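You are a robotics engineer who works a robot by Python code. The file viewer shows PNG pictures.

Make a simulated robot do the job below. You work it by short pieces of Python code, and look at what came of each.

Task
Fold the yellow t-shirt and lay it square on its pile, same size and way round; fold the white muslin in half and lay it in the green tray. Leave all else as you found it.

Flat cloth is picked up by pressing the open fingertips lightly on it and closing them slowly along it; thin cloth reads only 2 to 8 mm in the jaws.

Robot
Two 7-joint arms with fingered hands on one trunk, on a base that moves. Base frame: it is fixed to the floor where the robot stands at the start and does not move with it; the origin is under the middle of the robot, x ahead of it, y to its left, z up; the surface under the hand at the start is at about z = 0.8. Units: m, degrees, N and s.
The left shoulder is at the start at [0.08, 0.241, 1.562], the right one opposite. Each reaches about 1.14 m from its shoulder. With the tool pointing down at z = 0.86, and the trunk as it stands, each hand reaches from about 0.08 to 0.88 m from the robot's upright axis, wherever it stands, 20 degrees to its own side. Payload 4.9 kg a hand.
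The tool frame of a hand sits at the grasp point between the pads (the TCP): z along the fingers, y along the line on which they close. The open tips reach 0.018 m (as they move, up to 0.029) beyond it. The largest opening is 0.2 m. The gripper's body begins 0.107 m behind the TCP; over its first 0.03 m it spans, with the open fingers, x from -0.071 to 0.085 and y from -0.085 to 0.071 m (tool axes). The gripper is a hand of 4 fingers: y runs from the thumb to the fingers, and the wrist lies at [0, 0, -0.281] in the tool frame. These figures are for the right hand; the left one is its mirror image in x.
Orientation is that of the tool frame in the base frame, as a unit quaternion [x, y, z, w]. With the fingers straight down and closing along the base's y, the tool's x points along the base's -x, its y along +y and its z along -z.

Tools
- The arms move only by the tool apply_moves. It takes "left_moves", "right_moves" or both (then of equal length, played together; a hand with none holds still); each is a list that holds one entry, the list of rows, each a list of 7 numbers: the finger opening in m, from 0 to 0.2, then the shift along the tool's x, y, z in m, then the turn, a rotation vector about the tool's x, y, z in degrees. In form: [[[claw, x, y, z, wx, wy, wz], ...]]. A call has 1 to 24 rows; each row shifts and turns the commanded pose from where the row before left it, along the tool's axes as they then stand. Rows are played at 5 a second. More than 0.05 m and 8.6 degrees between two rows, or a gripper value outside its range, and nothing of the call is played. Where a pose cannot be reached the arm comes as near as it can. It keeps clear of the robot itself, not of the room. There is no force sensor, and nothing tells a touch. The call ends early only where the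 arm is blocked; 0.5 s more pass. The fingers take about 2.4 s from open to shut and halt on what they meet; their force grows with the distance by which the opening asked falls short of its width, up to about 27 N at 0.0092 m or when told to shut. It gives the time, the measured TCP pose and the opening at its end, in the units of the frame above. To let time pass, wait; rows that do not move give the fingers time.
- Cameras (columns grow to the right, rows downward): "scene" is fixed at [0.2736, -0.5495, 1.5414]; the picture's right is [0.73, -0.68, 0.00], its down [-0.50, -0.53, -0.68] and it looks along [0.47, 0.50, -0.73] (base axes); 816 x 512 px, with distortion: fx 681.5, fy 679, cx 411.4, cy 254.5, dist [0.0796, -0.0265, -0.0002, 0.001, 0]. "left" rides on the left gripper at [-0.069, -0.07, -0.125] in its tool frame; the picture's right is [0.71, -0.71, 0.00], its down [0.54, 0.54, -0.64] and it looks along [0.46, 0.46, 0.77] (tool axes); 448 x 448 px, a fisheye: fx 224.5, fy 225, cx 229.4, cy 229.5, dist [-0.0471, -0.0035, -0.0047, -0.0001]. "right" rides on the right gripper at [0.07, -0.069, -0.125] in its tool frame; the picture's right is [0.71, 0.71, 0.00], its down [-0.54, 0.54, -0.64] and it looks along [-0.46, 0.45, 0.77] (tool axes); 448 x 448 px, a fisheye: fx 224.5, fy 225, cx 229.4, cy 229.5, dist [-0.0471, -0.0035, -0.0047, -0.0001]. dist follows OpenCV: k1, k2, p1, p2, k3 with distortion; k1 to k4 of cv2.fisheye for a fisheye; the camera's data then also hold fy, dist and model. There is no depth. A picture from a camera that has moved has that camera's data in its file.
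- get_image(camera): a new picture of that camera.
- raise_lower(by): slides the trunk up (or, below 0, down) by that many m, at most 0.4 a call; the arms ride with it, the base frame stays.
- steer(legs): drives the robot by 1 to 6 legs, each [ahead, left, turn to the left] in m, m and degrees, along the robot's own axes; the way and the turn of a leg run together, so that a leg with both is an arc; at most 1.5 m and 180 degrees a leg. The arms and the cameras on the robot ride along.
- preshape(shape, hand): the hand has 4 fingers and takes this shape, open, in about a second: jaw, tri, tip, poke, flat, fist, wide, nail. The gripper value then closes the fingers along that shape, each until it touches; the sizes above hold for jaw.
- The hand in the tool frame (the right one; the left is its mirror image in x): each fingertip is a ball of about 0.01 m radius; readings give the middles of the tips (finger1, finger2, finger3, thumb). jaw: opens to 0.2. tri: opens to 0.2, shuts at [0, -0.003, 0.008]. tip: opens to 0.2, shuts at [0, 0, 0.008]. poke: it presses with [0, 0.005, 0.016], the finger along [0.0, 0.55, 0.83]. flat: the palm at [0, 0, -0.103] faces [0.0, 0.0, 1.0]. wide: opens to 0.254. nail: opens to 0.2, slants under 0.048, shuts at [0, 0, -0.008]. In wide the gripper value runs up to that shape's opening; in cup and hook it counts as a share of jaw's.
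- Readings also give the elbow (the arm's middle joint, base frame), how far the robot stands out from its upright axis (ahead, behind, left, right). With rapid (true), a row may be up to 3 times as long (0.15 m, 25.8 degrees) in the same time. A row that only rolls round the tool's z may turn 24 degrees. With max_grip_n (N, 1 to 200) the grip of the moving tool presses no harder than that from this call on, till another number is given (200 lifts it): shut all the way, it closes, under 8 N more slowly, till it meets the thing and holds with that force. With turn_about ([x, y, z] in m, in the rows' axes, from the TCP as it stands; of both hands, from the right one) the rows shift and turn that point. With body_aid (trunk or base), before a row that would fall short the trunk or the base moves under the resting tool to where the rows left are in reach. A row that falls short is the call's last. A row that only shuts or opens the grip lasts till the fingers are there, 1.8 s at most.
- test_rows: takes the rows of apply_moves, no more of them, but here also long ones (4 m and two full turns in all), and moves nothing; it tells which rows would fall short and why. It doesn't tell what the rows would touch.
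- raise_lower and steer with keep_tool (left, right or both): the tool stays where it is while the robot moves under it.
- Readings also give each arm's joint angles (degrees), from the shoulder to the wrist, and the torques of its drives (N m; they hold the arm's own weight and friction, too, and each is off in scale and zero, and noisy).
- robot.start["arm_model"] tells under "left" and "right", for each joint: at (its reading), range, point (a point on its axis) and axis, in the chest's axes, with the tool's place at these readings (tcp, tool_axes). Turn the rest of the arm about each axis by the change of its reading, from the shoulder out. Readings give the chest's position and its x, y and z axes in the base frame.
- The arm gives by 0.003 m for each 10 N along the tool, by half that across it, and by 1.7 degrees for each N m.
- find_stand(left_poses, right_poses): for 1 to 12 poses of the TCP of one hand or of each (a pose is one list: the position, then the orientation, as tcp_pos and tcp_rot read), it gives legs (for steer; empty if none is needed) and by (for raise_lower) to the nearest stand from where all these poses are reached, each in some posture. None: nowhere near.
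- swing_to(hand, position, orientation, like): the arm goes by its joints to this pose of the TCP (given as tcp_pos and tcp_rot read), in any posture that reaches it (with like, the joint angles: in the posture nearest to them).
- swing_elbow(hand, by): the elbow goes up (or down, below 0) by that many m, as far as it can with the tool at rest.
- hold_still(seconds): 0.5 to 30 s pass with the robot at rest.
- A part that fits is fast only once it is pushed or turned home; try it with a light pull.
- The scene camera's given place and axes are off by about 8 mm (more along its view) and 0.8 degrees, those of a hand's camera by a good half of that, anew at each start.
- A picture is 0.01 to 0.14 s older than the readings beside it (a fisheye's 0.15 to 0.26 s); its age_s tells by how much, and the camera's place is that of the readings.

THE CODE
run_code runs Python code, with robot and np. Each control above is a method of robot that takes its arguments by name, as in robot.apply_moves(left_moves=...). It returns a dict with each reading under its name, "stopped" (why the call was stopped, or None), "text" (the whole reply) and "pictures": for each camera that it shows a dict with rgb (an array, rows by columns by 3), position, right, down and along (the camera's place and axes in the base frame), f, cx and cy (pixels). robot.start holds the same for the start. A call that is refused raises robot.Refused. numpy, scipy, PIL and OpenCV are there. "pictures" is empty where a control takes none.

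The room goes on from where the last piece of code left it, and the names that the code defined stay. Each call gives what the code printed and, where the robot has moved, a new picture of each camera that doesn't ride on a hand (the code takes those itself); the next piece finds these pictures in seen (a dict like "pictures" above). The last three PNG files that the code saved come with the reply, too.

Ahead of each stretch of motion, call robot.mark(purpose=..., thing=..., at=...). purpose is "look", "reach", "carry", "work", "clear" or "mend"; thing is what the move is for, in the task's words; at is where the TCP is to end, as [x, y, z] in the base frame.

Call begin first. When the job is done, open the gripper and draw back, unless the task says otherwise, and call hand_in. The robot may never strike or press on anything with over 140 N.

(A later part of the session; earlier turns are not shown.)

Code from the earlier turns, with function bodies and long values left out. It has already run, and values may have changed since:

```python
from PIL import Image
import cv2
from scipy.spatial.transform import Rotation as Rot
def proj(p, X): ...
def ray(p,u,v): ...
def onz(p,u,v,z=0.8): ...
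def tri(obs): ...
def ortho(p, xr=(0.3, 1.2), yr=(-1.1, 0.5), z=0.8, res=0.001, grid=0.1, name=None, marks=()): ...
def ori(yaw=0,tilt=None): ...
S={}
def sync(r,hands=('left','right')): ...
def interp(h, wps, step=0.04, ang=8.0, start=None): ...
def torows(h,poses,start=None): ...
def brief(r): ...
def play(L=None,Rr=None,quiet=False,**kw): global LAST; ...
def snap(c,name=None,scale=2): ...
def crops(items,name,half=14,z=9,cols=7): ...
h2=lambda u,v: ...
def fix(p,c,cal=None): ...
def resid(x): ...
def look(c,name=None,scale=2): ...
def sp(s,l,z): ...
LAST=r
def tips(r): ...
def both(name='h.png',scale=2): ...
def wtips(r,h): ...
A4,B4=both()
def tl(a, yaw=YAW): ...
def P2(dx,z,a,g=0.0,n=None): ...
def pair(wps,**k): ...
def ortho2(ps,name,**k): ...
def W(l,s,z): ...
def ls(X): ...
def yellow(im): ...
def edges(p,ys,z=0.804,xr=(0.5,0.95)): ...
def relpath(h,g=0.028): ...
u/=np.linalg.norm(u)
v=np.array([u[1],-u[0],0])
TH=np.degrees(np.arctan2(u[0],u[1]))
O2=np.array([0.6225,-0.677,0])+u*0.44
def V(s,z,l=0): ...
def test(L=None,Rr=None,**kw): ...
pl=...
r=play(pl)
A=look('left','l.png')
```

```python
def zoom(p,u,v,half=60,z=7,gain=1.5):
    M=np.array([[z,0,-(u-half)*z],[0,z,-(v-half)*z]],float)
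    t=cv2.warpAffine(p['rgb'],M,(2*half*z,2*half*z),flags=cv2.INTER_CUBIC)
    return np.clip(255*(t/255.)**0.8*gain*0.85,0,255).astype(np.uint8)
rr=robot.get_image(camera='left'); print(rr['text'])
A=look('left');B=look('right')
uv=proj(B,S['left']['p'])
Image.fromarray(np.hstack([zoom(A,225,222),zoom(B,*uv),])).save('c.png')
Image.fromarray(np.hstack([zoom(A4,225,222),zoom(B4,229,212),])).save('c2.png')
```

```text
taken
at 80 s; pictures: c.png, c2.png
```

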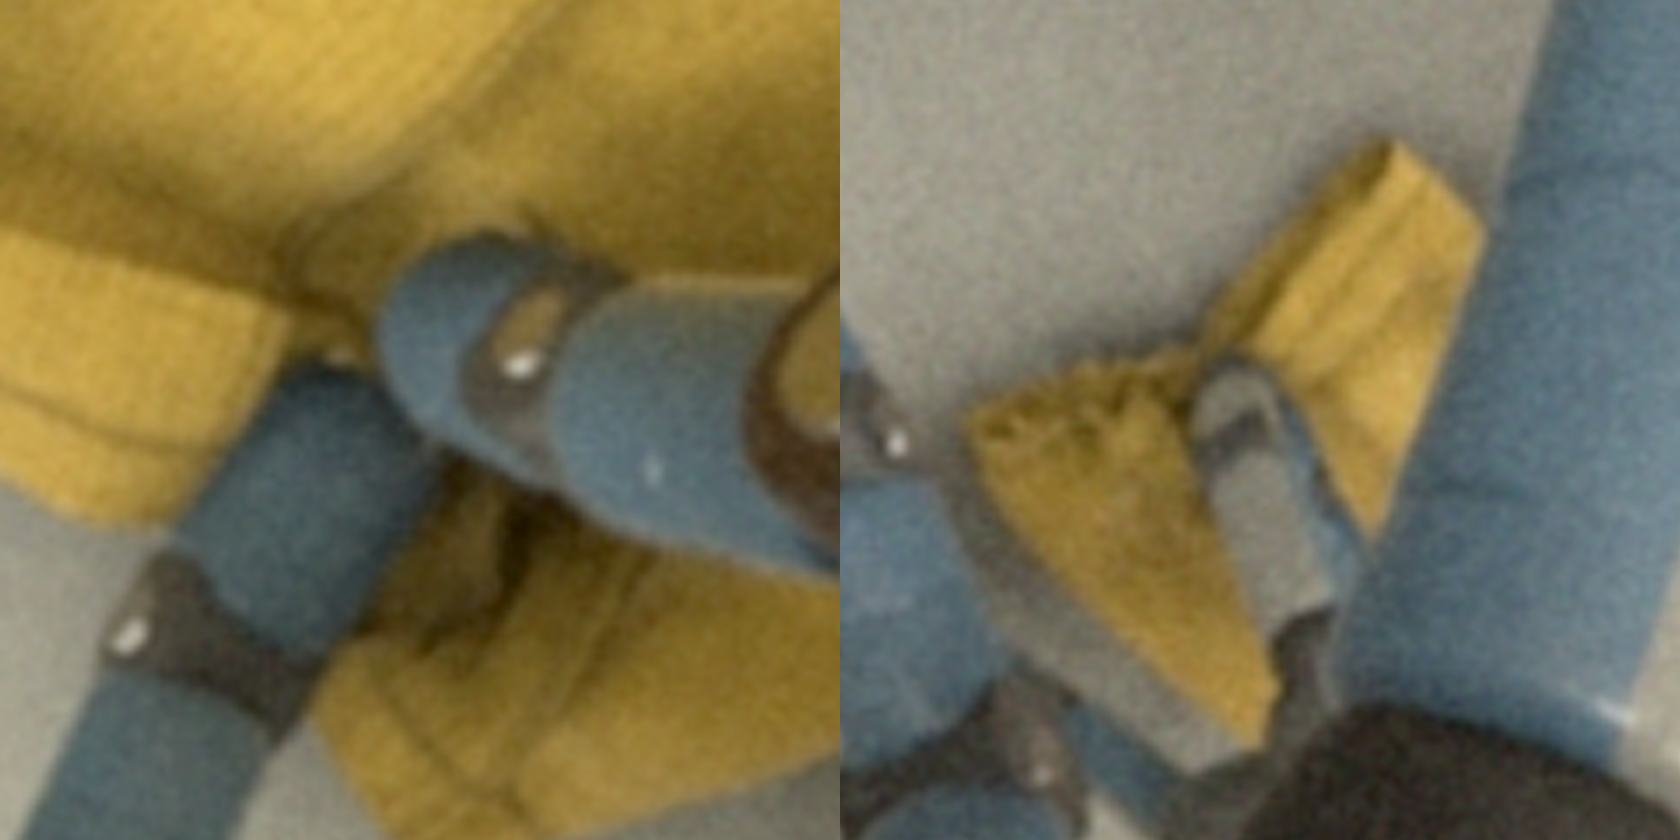

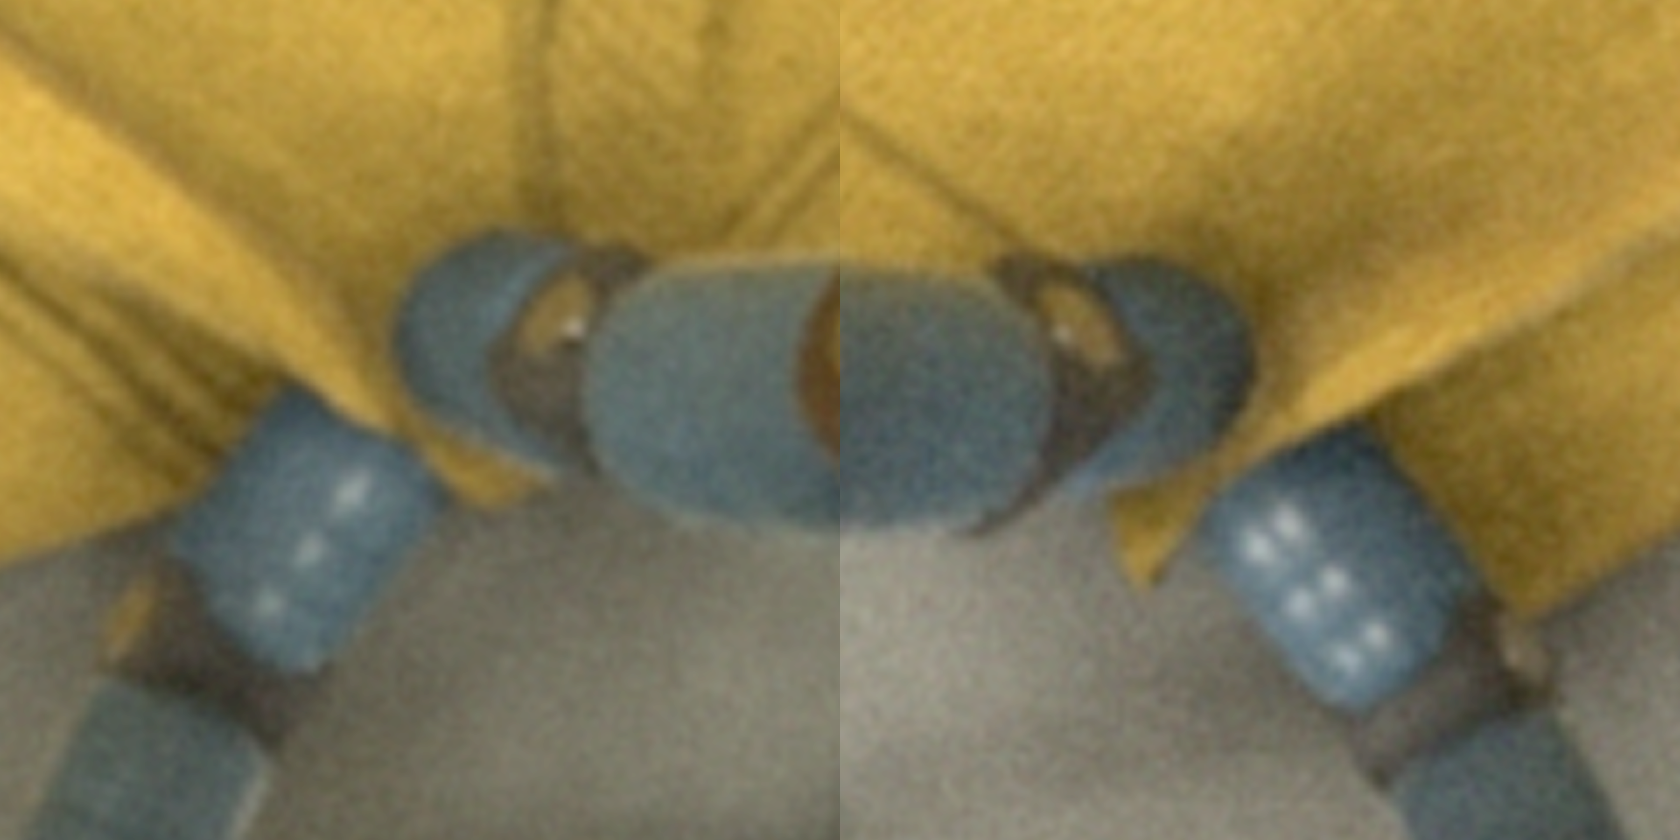

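```python
r=play(interp('left',[(V(-0.376,0.848,0.006),None,0,3)])); tips(r)
A,B=both()
ortho(A,xr=(0.5,0.78),yr=(-0.73,-0.40),z=0.805,res=0.0003,grid=0.05,name='o1.png',marks=list(wtips(r,'left')));
```

```text
t=81.5 stopped=None base=[0.1001, -0.4438, -0.3] trunk=[-0.58, 0.26]
 left: [0.6329, -0.6141, 0.849] err=[-0.0004 -0.0005  0.001 ] 0.2deg gap=0.0082 q=[-14.0, 24.5, -42.6, 72.1, 16.1, -90.4, -39.8]
 right: [0.6195, -0.9221, 0.969] err=[-0.0005 -0.0021 -0.001 ] 0.3deg gap=0.0496 q=[27.5, 8.1, 0.3, 105.5, 0.0, -113.7, -113.9]
left tips [[-0.1161, -0.001, 0.0061], [-0.0008, 0.0098, 0.005], [0.1255, -0.0001, 0.0026], [-0.0003, -0.0096, 0.0062]] tau [-0.63, 16.89, 5.29, 10.02, 0.0, -0.09, -0.24]
right tips [[0.1459, -0.0005, -0.0134], [-0.0008, 0.0342, 0.0079], [-0.1462, 0.0002, -0.0121], [-0.0006, -0.0352, 0.007]] tau [-1.04, 19.01, -0.8, 11.63, -0.02, -0.01, -0.04]
at 83 s; pictures: scene, h.png, o1.png
```

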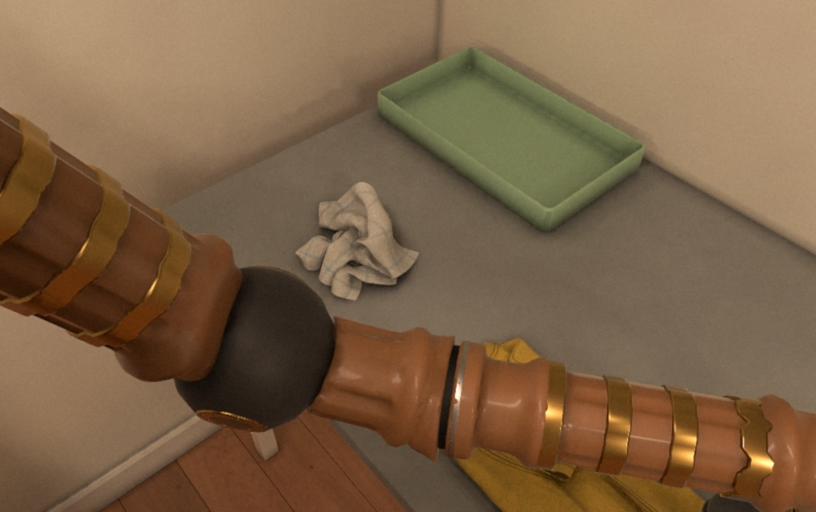

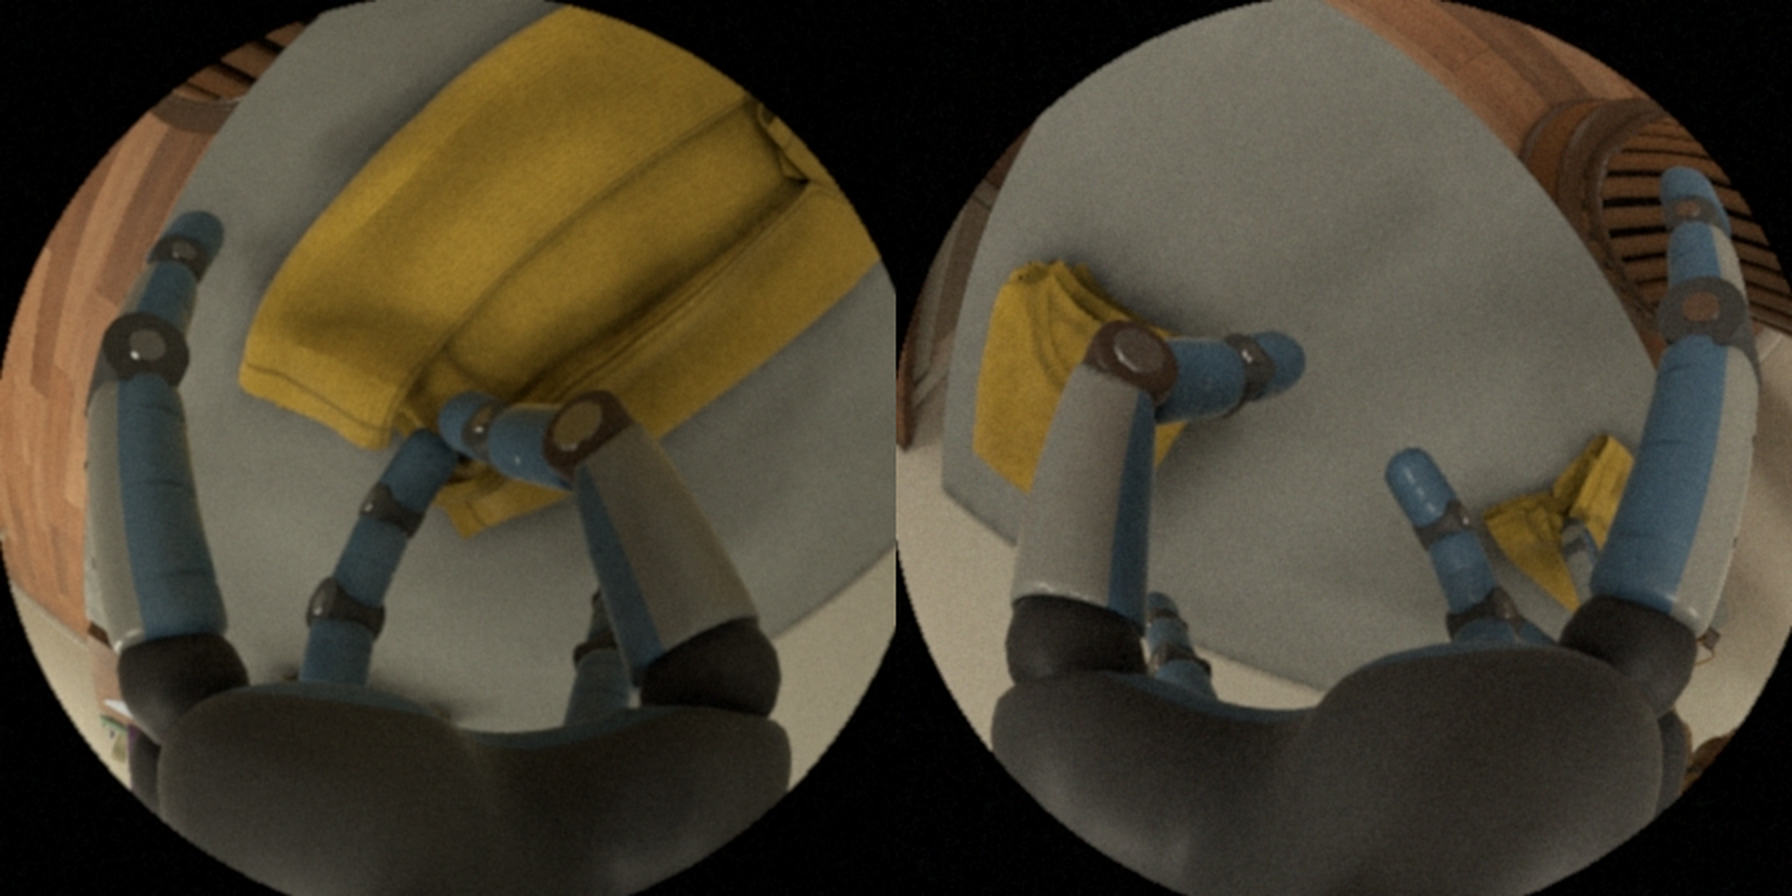

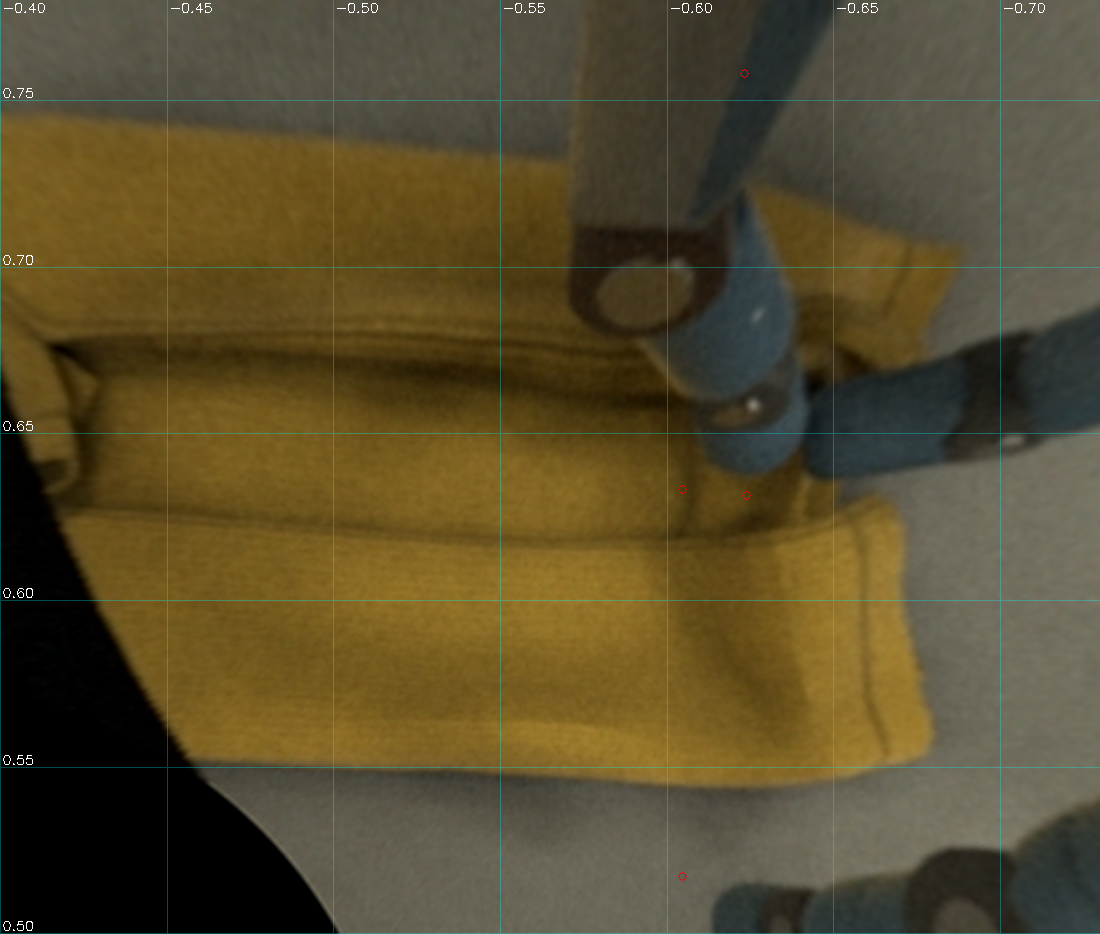

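```python
A=look('left');B=look('right')
uv=proj(B,[0.63,-0.64,0.81]); print(uv, proj(B,wtips(r,'left')))
Image.fromarray(np.hstack([zoom(A,205,212),zoom(B,*uv,half=42,z=10),])).save('c.png')
```

```text
[331.10056191 247.99562644] [[387.26609811 233.96765923]
 [339.64324916 264.3211476 ]
 [290.63490028 297.25236453]
 [342.59623198 268.15133697]]
at 83 s; pictures: c.png
```

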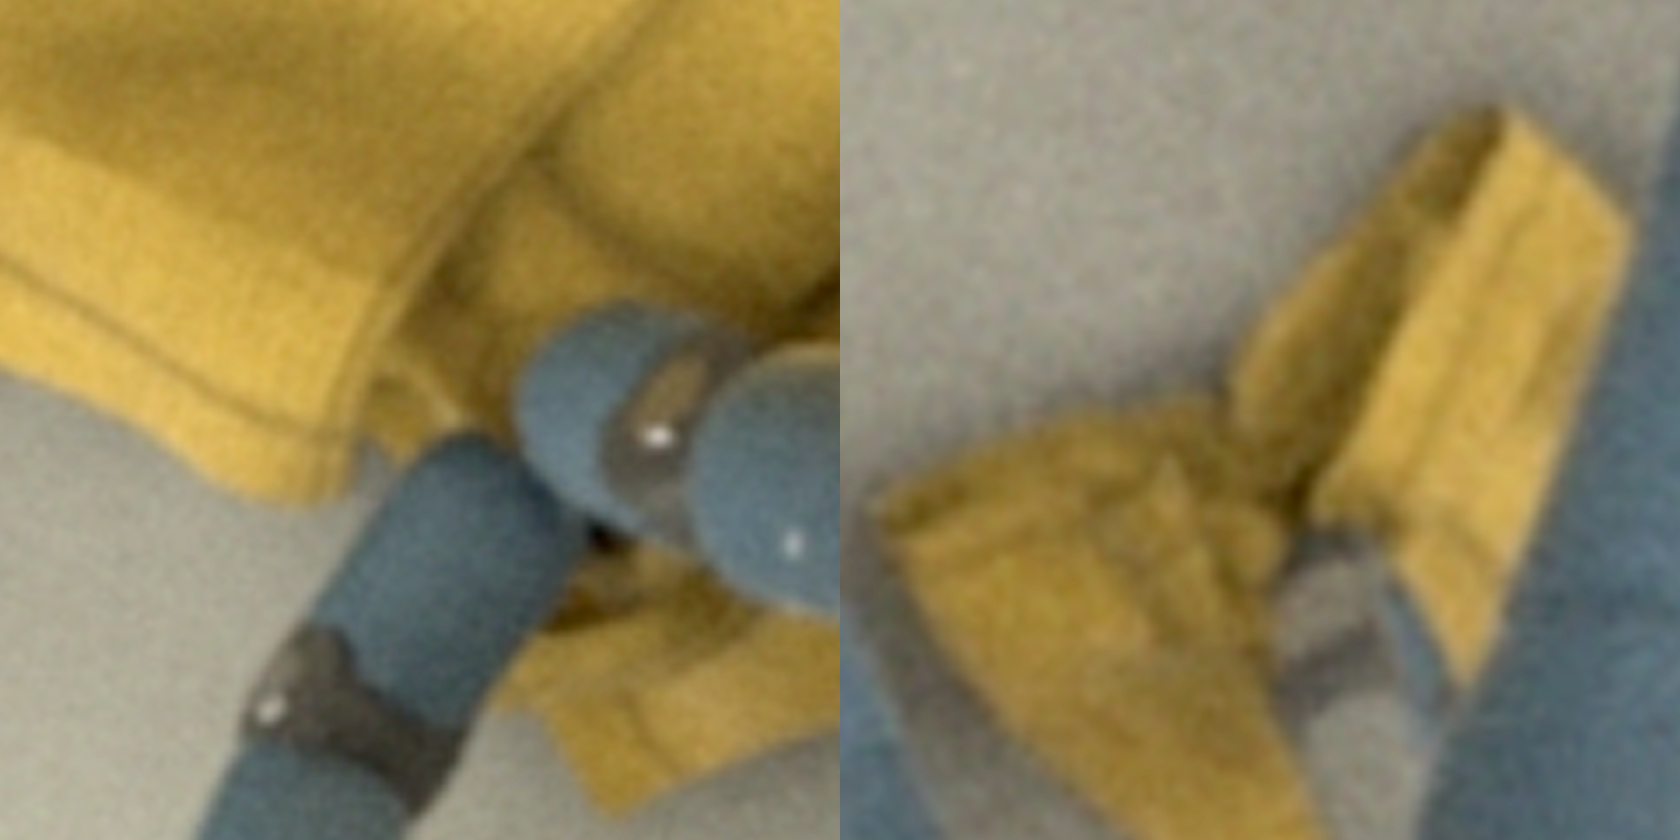

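```python
print(tri([(A,205-60+325/7,212-60+490/7),(B,337.1,256)]))
r=play(interp('left',[(V(-0.368,0.878,0.006),None,0,3)])); tips(r)
A,B=both()
```

```text
(array([ 0.62258375, -0.64100509,  0.83526593]), array([0.0029, 0.0029]))
t=83.5 stopped=None base=[0.1001, -0.4439, -0.3] trunk=[-0.58, 0.26]
 left: [0.6336, -0.6066, 0.8795] err=[-0.0003 -0.0009  0.0015] 0.2deg gap=0.0082 q=[-12.3, 23.7, -42.4, 77.4, 15.6, -95.0, -40.3]
 right: [0.6195, -0.9221, 0.969] err=[-0.0005 -0.0021 -0.001 ] 0.3deg gap=0.0496 q=[27.5, 8.1, 0.3, 105.5, 0.1, -113.7, -113.9]
left tips [[-0.1161, -0.001, 0.0061], [-0.0008, 0.0098, 0.005], [0.1259, -0.0002, 0.002], [-0.0003, -0.0096, 0.0062]] tau [-0.71, 16.11, 5.24, 9.54, 0.0, -0.18, -0.21]
right tips [[0.1459, -0.0005, -0.0134], [-0.0008, 0.0342, 0.0079], [-0.1462, 0.0002, -0.0121], [-0.0006, -0.0352, 0.007]] tau [-0.98, 18.9, -0.68, 11.81, 0.0, -0.05, -0.02]
at 84 s; pictures: scene, h.png
```

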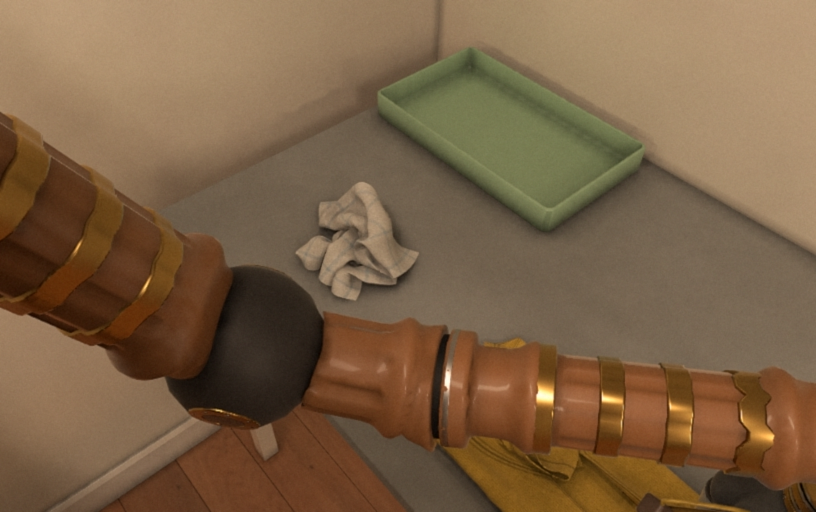

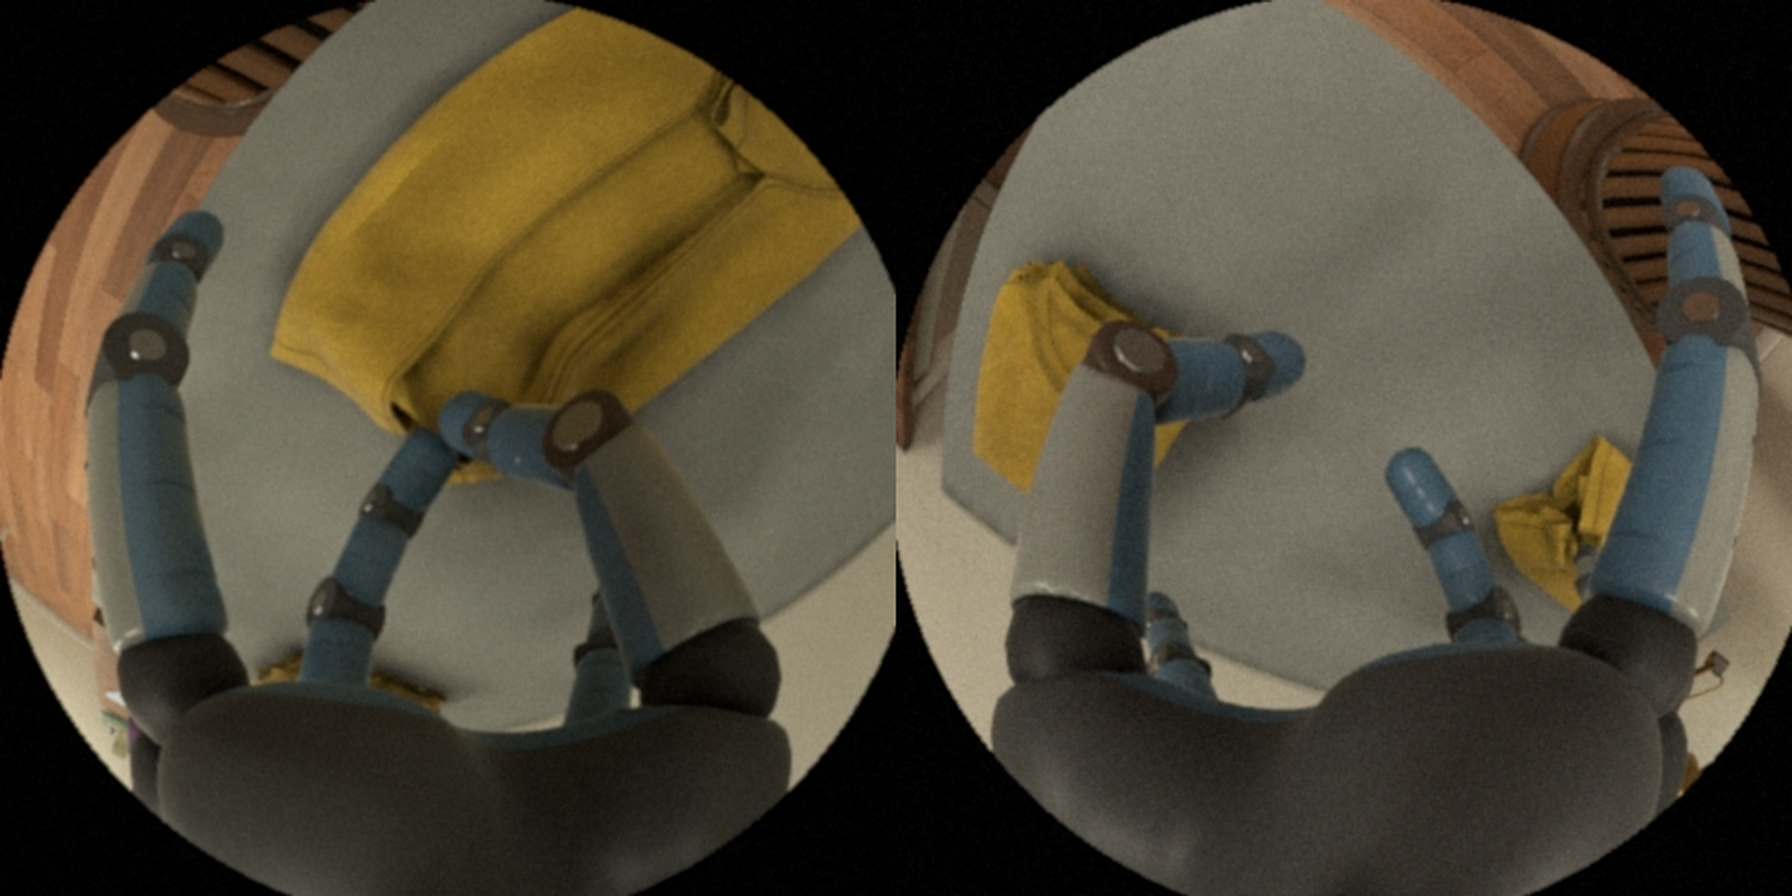

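```python
A=look('left');B=look('right')
uv=proj(B,[0.63,-0.64,0.82])
Image.fromarray(np.hstack([zoom(A,215,190,half=84,z=5),zoom(B,*uv,half=52.5,z=8)[:840,:840] if False else zoom(B,*uv,half=60,z=7)])).save('c.png')
```

```text
at 84 s; pictures: c.png
```

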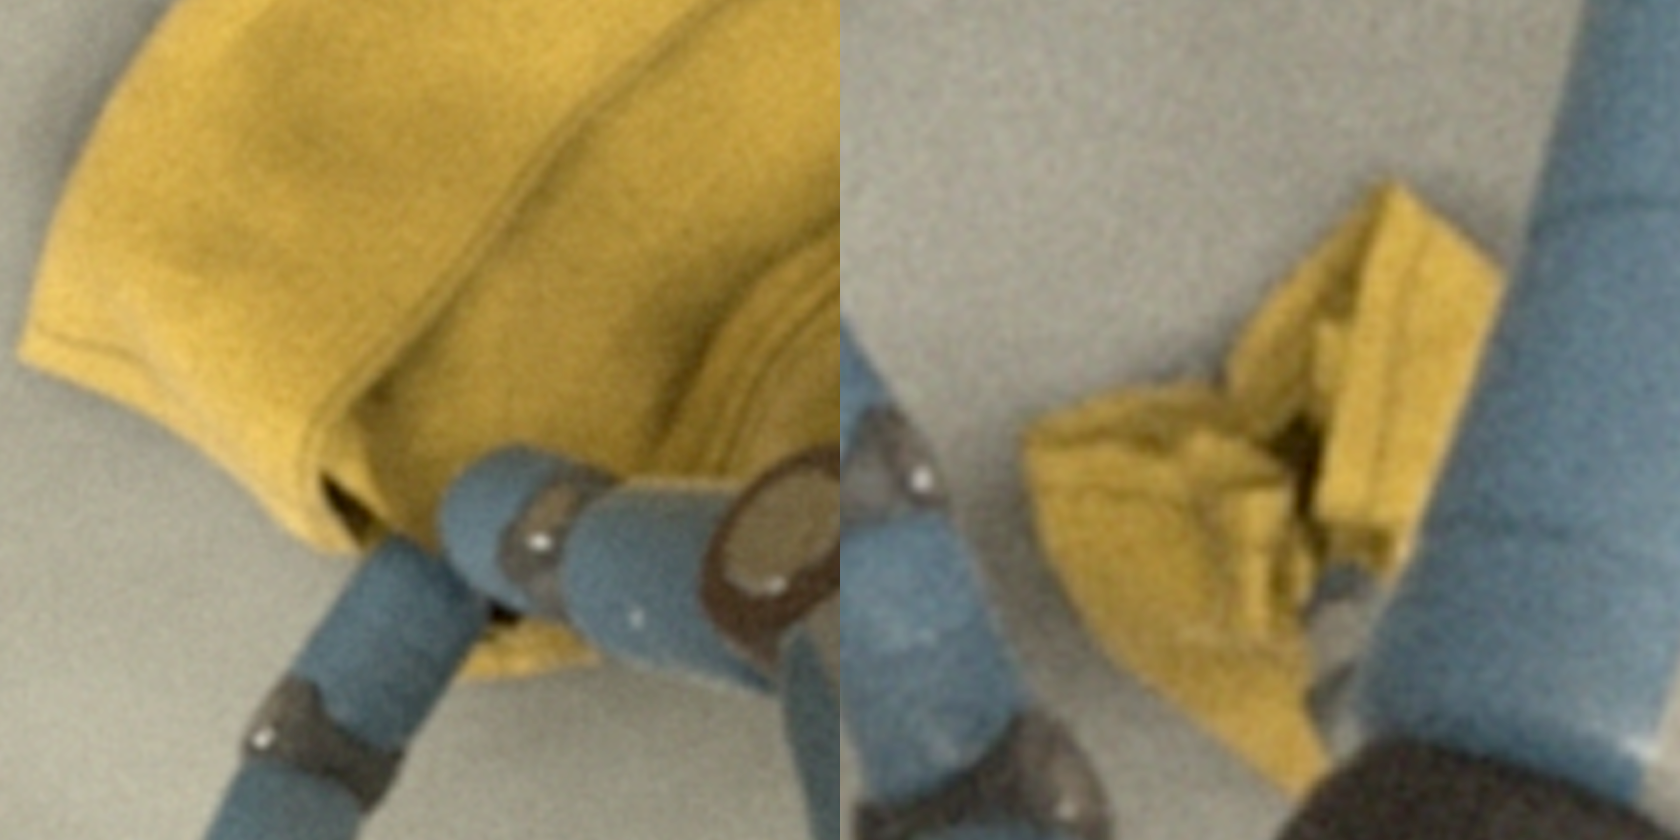

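```python
robot.mark(purpose='mend',thing='yellow t-shirt',at=[float(x) for x in V(-0.405,0.823)])
pl=interp('left',[(V(-0.392,0.85,0.005),None,0,2),(V(-0.408,0.826,0.004),None,0,3),(V(-0.408,0.8225,0.004),None,0.012,2),(V(-0.412,0.8225,0.004),None,0.035,3),(V(-0.412,0.86,0.0),None,0.035,2),(V(-0.37,0.94,-0.03),None,0.035,3)])
r=play(pl); tips(r)
A,B=both()
ortho(A,xr=(0.5,0.78),yr=(-0.73,-0.36),z=0.808,res=0.0004,grid=0.05,name='o1.png');
```

```text
t=87.2 stopped=None base=[0.1001, -0.4438, -0.3] trunk=[-0.58, 0.26]
 left: [0.5971, -0.6053, 0.9412] err=[-0.0008 -0.0004  0.0012] 0.3deg gap=0.0347 q=[-10.2, 21.1, -44.3, 90.1, 14.8, -104.7, -37.4]
 right: [0.6194, -0.9221, 0.969] err=[-0.0006 -0.0021 -0.001 ] 0.3deg gap=0.0496 q=[27.6, 8.2, 0.3, 105.4, 0.1, -113.6, -113.9]
left tips [[-0.1456, 0.0001, -0.0125], [0.0003, 0.0272, 0.0073], [0.1466, -0.0002, -0.0132], [0.0001, -0.0272, 0.0076]] tau [-0.07, 14.16, 5.58, 9.87, -0.06, -0.2, -0.21]
right tips [[0.1459, -0.0005, -0.0134], [-0.0008, 0.0342, 0.0079], [-0.1462, 0.0002, -0.0121], [-0.0006, -0.0352, 0.007]] tau [-0.98, 19.18, -0.79, 11.79, -0.07, 0.03, -0.07]
at 87 s; pictures: scene, h.png, o1.png
```

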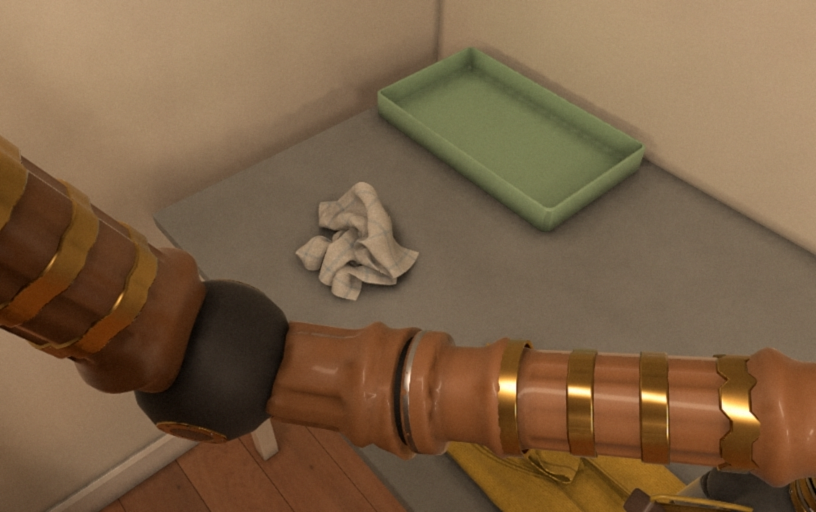

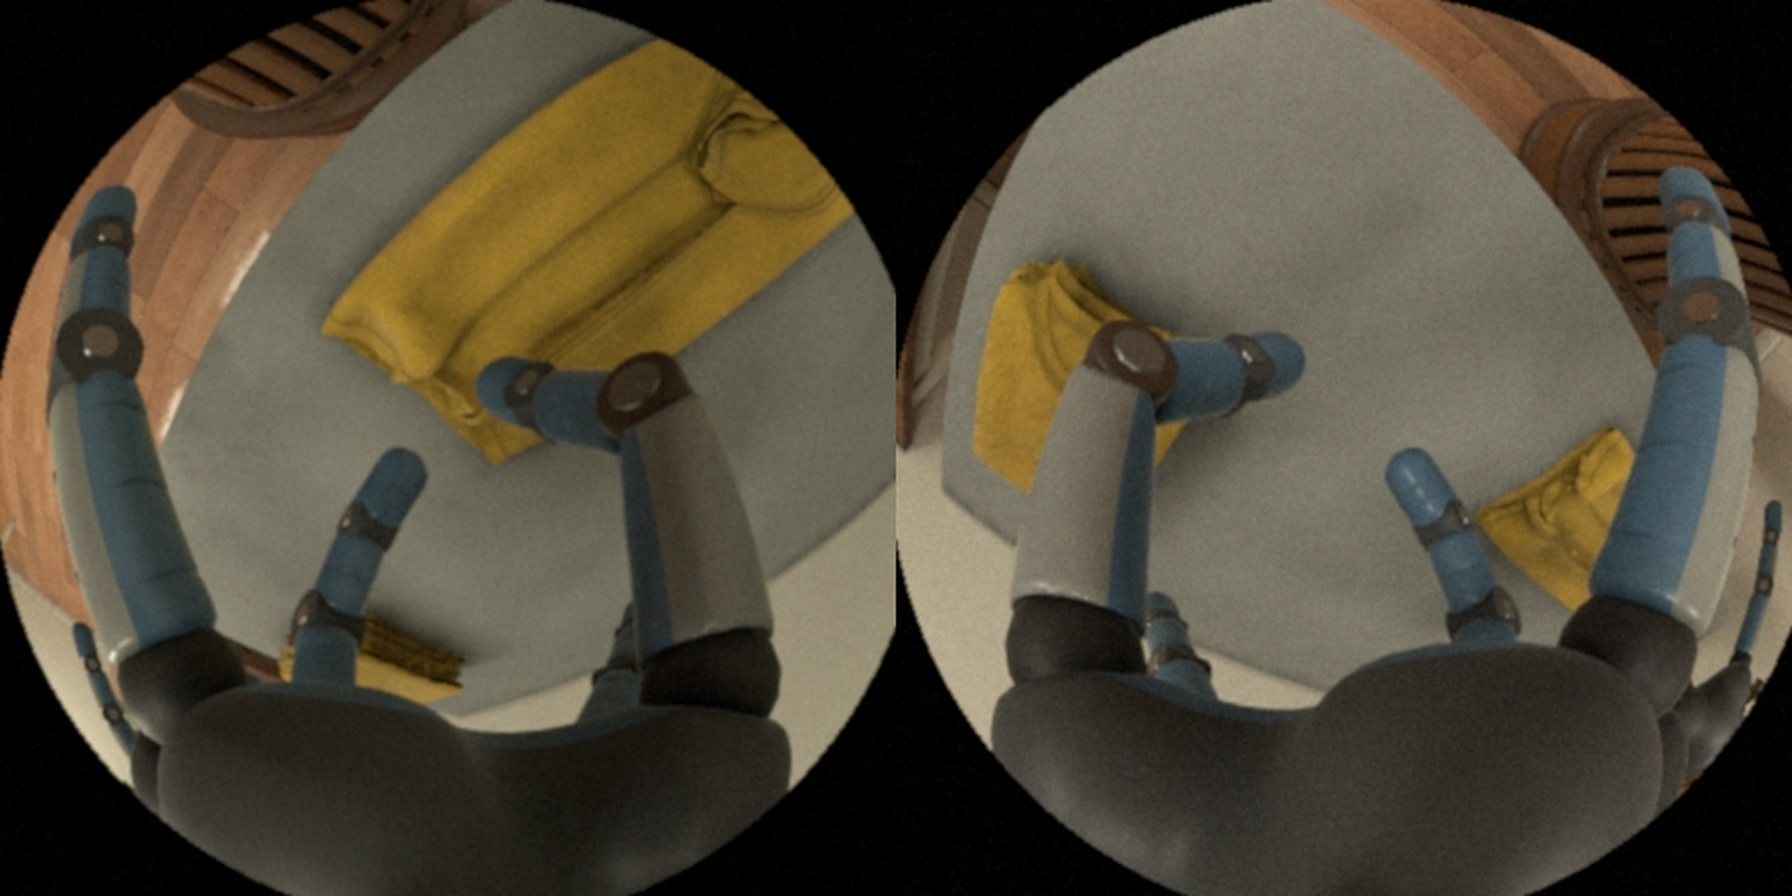

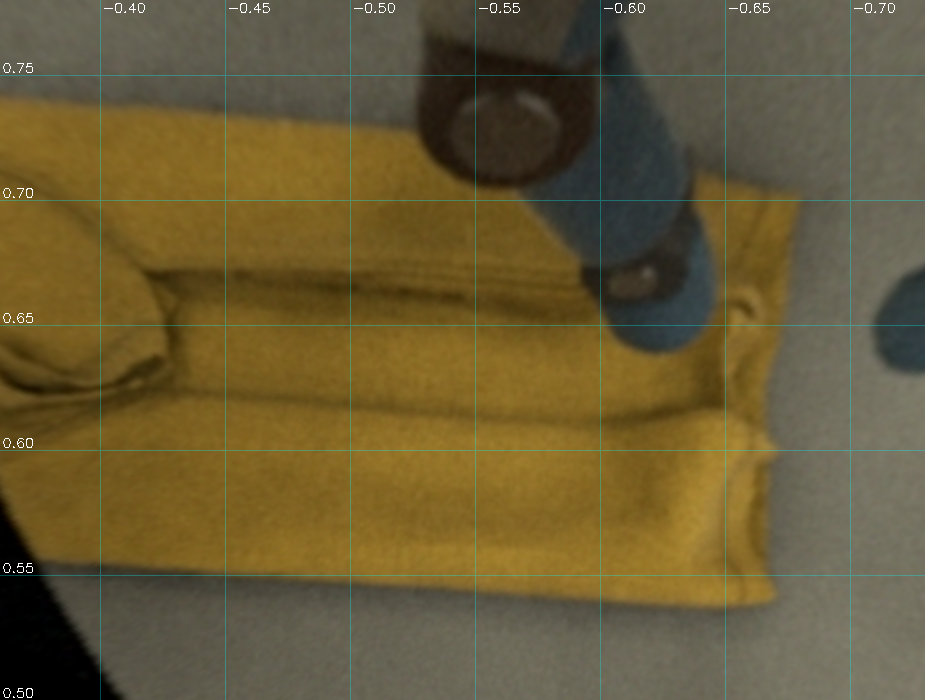

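```python
def intool(p,h,r,u2,v2,axis):
    R=Rot.from_quat(r[h+'_tcp_rot']); P=np.array(r[h+'_tcp_pos'])
    o=R.inv().apply(p['position']-P); d=R.inv().apply(ray(p,*h2(u2,v2)))
    return np.round(o-d*o[axis]/d[axis],3)
r=LAST
print('thumb .035',[list(intool(A,'left',r,*q,0)) for q in [(712,680),(648,398),(530,392),(503,385)]])
print('finger2',[list(intool(A,'left',r,*q,0)) for q in [(330,615),(372,527),(402,472)]])
print('side out',[list(intool(A,'left',r,*q,1)) for q in [(180,680),(100,345),(103,235),(108,208)]])
print('thumb held',[list(intool(A,'left',r,*q,0)) for q in [(712,680),(605,425),(490,425),(470,418)]])
print('side in',[list(intool(A,'left',r,*q,1)) for q in [(180,680),(145,347),(182,258),(198,235)]])
print('thumb open .2',[list(intool(A,'left',r,*q,0)) for q in [(712,680),(756,348),(708,255),(690,240)]])
```

```text
thumb .035 [[np.float64(0.0), np.float64(-0.056), np.float64(-0.106)], [np.float64(0.0), np.float64(-0.065), np.float64(-0.042)], [np.float64(0.0), np.float64(-0.035), np.float64(-0.005)], [np.float64(0.0), np.float64(-0.025), np.float64(0.011)]]
finger2 [[np.float64(0.0), np.float64(0.064), np.float64(-0.044)], [np.float64(0.0), np.float64(0.043), np.float64(-0.012)], [np.float64(0.0), np.float64(0.028), np.float64(0.008)]]
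side out [[np.float64(-0.056), np.float64(0.0), np.float64(-0.107)], [np.float64(-0.103), np.float64(0.0), np.float64(-0.059)], [np.float64(-0.135), np.float64(0.0), np.float64(-0.027)], [np.float64(-0.146), np.float64(0.0), np.float64(-0.015)]]
thumb held [[np.float64(0.0), np.float64(-0.056), np.float64(-0.106)], [np.float64(0.0), np.float64(-0.053), np.float64(-0.04)], [np.float64(0.0), np.float64(-0.018), np.float64(-0.006)], [np.float64(0.0), np.float64(-0.009), np.float64(0.007)]]
side in [[np.float64(-0.056), np.float64(0.0), np.float64(-0.107)], [np.float64(-0.094), np.float64(0.0), np.float64(-0.05)], [np.float64(-0.11), np.float64(0.0), np.float64(-0.011)], [np.float64(-0.116), np.float64(0.0), np.float64(0.006)]]
thumb open .2 [[np.float64(0.0), np.float64(-0.056), np.float64(-0.106)], [np.float64(0.0), np.float64(-0.094), np.float64(-0.05)], [np.float64(0.0), np.float64(-0.108), np.float64(-0.005)], [np.float64(0.0), np.float64(-0.11), np.float64(0.01)]]
at 87 s; pictures: none, as the robot has not moved
```

```python
def lean(yaw,a,d):   # wrist leans by a degrees toward the horizontal direction d
    d=np.array(d,float); k=np.cross([0,0,1],d); k/=np.linalg.norm(k)
    return Rot.from_rotvec(k*np.radians(a))*ori(yaw)
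def hemwps(far,dl,s,z,a,hw=0.0685):
    out={}
    for h in ('left','right'):
        sg=1 if h==far else -1
        yaw=(-270 if sg>0 else -90)-TH+dl
        out[h]=(V(s,z,sg*hw),lean(yaw,a,v*sg),0.032)
    return out
for dl in (15,-15):
    seq=[hemwps('left',dl,*q) for q in [(-0.42,0.90,6),(-0.42,0.82,6),(-0.37,0.90,10),(-0.23,0.94,14),(-0.10,0.90,14),(-0.05,0.84,14)]]
    ns=[6,2,2,3,3,2]
    pl=interp('left',[(*w['left'],n) for w,n in zip(seq,ns)]); pr=interp('right',[(*w['right'],n) for w,n in zip(seq,ns)])
    print(dl); test(pl,pr)
```

```text
15
every row is in reach
-15
every row is in reach
at 87 s; pictures: scene
```

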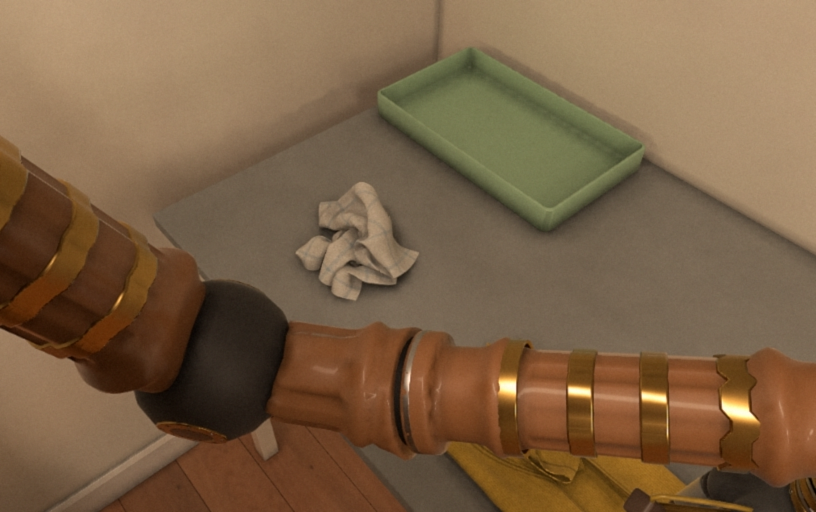

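```python
for hw in (0.055,0.04,0.0):
    w=hemwps('left',15,-0.42,0.90,6,hw)
    print(hw); test(interp('left',[(*w['left'],6)]),interp('right',[(*w['right'],6)]))
print(LAST['left_elbow'],LAST['right_elbow'])
```

```text
0.055
every row is in reach
0.04
every row is in reach
0.0
left hand would fall short: row 6 (row 6: the arm would meet the other arm; short by 0.012 m and 12.0 degrees; another posture of the arm reaches the last pose; with body_aid the robot looks for a place from which the rows are in reach)
right hand would fall short: row 5, 6 (row 5: the arm would meet the other arm; short by 0.017 m and 5.0 degrees; the last pose is in reach with the trunk moved by -0.35 m; with body_aid the robot looks for a place from which the rows are in reach)
left fingertips at the last pose, as now bent (base frame): [[0.598, -0.514, 0.918], [0.596, -0.662, 0.896], [0.652, -0.801, 0.91], [0.649, -0.652, 0.89]]
right fingertips at the last pose, as now bent (base frame): [[0.595, -0.515, 0.908], [0.658, -0.652, 0.895], [0.649, -0.802, 0.916], [0.59, -0.665, 0.888]]
[0.359, -0.267, 1.155] [0.268, -0.735, 1.125]
at 87 s; pictures: scene
```

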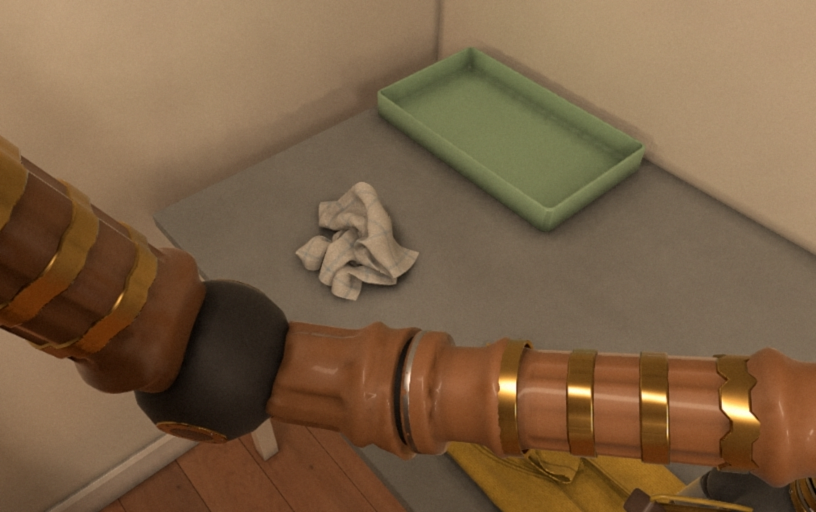

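```python
def fing(rt,zt=0.008):
    # joints (r,z) of a finger whose tip stands at radius rt
    kr=np.interp(rt,[0.01,0.0275,0.11,0.146],[0.053,0.064,0.094,0.103]); kz=np.interp(rt,[0.01,0.0275,0.11,0.146],[-0.04,-0.043,-0.05,-0.059])
    dr=np.interp(rt,[0.01,0.0275,0.11,0.146],[0.022,0.040,0.108,0.135]); dz=np.interp(rt,[0.01,0.0275,0.11,0.146],[-0.008,-0.01,-0.01,-0.027])
    zt=np.interp(rt,[0.01,0.116,0.146],[0.008,0.007,-0.013])
    return [(0.056,-0.106),(kr,kz),(dr,dz),(rt,zt)]
def handpts(h,g,shape='tip',side=0.146):
    m=1 if h=='right' else -1; P=[]
    for d,ispin in (((0,1),1),((0,-1),1),((1,0),0),((-1,0),0)):
        J=fing(g/2+0.01 if (ispin or shape=='jaw') else side)
        for (a,b),rad in zip(zip(J[:-1],J[1:]),(0.0135,0.012,0.0105)):
            for t in np.linspace(0,1,6):
                q=np.array(a)*(1-t)+np.array(b)*t; P.append([d[0]*q[0],d[1]*q[0],q[1],rad])
        P.append([d[0]*0.043,d[1]*0.043,-0.133,0.029])
    P+=[[0,0,-0.15,0.055],[0,0,-0.19,0.045],[0,0,-0.225,0.045],[0,0,-0.281,0.058],[m*0.072,-0.071,-0.127,0.02],[m*0.055,-0.055,-0.14,0.015],[m*0.04,-0.04,-0.15,0.015],[m*0.06,-0.06,-0.16,0.01]]
    return np.array(P)
def wpts(h,pose,shape='tip',side=0.146):
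    P=handpts(h,pose[2],shape,side); return pose[1].apply(P[:,:3])+pose[0],P[:,3]
def clear(pl,pr,shape='tip',side=0.146):
    n=max(len(pl),len(pr)); pl=pl+[pl[-1]]*(n-len(pl)); pr=pr+[pr[-1]]*(n-len(pr)); out=[]
    for a,b in zip(pl,pr):
        X,ra=wpts('left',a,shape,side); Y,rb=wpts('right',b,shape,side)
        out.append((np.linalg.norm(X[:,None]-Y[None],axis=2)-ra[:,None]-rb[None]).min())
    return np.round(out,3)
for dl in (0,10,15,20,25,-15,-20):
    for a in (6,10):
        w=hemwps('left',dl,-0.42,0.82,a); print(dl,a,clear([w['left']],[w['right']]),end=' | ')
    print()
```

```text
0 6 [-0.006] | 0 10 [0.001] | 
10 6 [0.004] | 10 10 [0.01] | 
15 6 [0.014] | 15 10 [0.019] | 
20 6 [0.024] | 20 10 [0.029] | 
25 6 [0.035] | 25 10 [0.039] | 
-15 6 [0.014] | -15 10 [0.019] | 
-20 6 [0.024] | -20 10 [0.029] |
at 87 s; pictures: none, as the robot has not moved
```

```python
def us(X): d=np.asarray(X,float)-O2; return np.round([d@u,d@v],4)
print(us([0.539,-0.670,0]),us([0.5385,-0.648,0]),us([0.702,-0.680,0]),us([0.707,-0.655,0]))
DL=20; YF=-270-TH+DL; YN=-90-TH+DL
sF,lF=-0.412,0.0675; sN,lN=-0.416,-0.0705
robot.mark(purpose='reach',thing='yellow t-shirt',at=[float(x) for x in V(sF,0.818,lF)])
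pl=interp('left',[(V(sF+0.02,0.90,lF+0.03),lean(YF,5,v),0.032,9),(V(sF,0.865,lF+0.005),lean(YF,6,v),None,2),(V(sF,0.836,lF),None,None,2)])
pr=interp('right',[(V(sN-0.06,0.90,lN-0.025),lean(YN,5,-v),0.032,9),(V(sN-0.005,0.865,lN-0.005),lean(YN,6,-v),None,2),(V(sN,0.836,lN),None,None,2)])
c=clear(pl,pr); print(c)
if test(pl,pr) and c.min()>0.015:
    r=play(pl,pr); tips(r); print(r['left_elbow'],r['right_elbow'])
    A,B=both()
    ortho2([A,B],'o1.png',xr=(0.5,0.76),yr=(-0.73,-0.38),z=0.807,res=0.0004,grid=0.05,marks=list(wtips(r,'left'))+list(wtips(r,'right')))
```

```text
[-0.4393 -0.0838] [-0.4174 -0.086 ] [-0.437   0.0795] [-0.4117  0.0826]
[0.138 0.115 0.094 0.076 0.062 0.051 0.048 0.053 0.065 0.034 0.025 0.023
 0.022]
every row is in reach
t=90.3 stopped=None base=[0.1001, -0.4439, -0.2] trunk=[-0.58, 0.26]
 left: [0.692, -0.6552, 0.8377] err=[ 0.0001 -0.001   0.0017] 0.4deg gap=0.033 q=[-21.3, 43.1, -50.3, 42.6, 37.1, -79.8, -111.1]
 right: [0.5532, -0.6496, 0.8353] err=[-0.0008 -0.0019 -0.0007] 0.4deg gap=0.0319 q=[26.3, -15.7, -25.4, 109.3, -7.0, -89.2, -18.2]
left tips [[-0.1456, 0.0001, -0.0125], [-0.0003, 0.0257, 0.0075], [0.1466, -0.0002, -0.0132], [-0.0002, -0.0262, 0.0078]] tau [0.69, 22.27, 6.78, 8.12, -0.03, -0.26, -0.23]
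right tips [[0.1459, -0.0005, -0.0134], [0.0, 0.0262, 0.0082], [-0.1438, -0.0002, -0.0103], [-0.0004, -0.0263, 0.0075]] tau [-1.48, 4.46, -2.79, 12.6, 0.01, 0.2, -0.01]
[0.469, -0.353, 1.254] [0.108, -0.631, 1.122]
at 90 s; pictures: scene, h.png, o1.png
```

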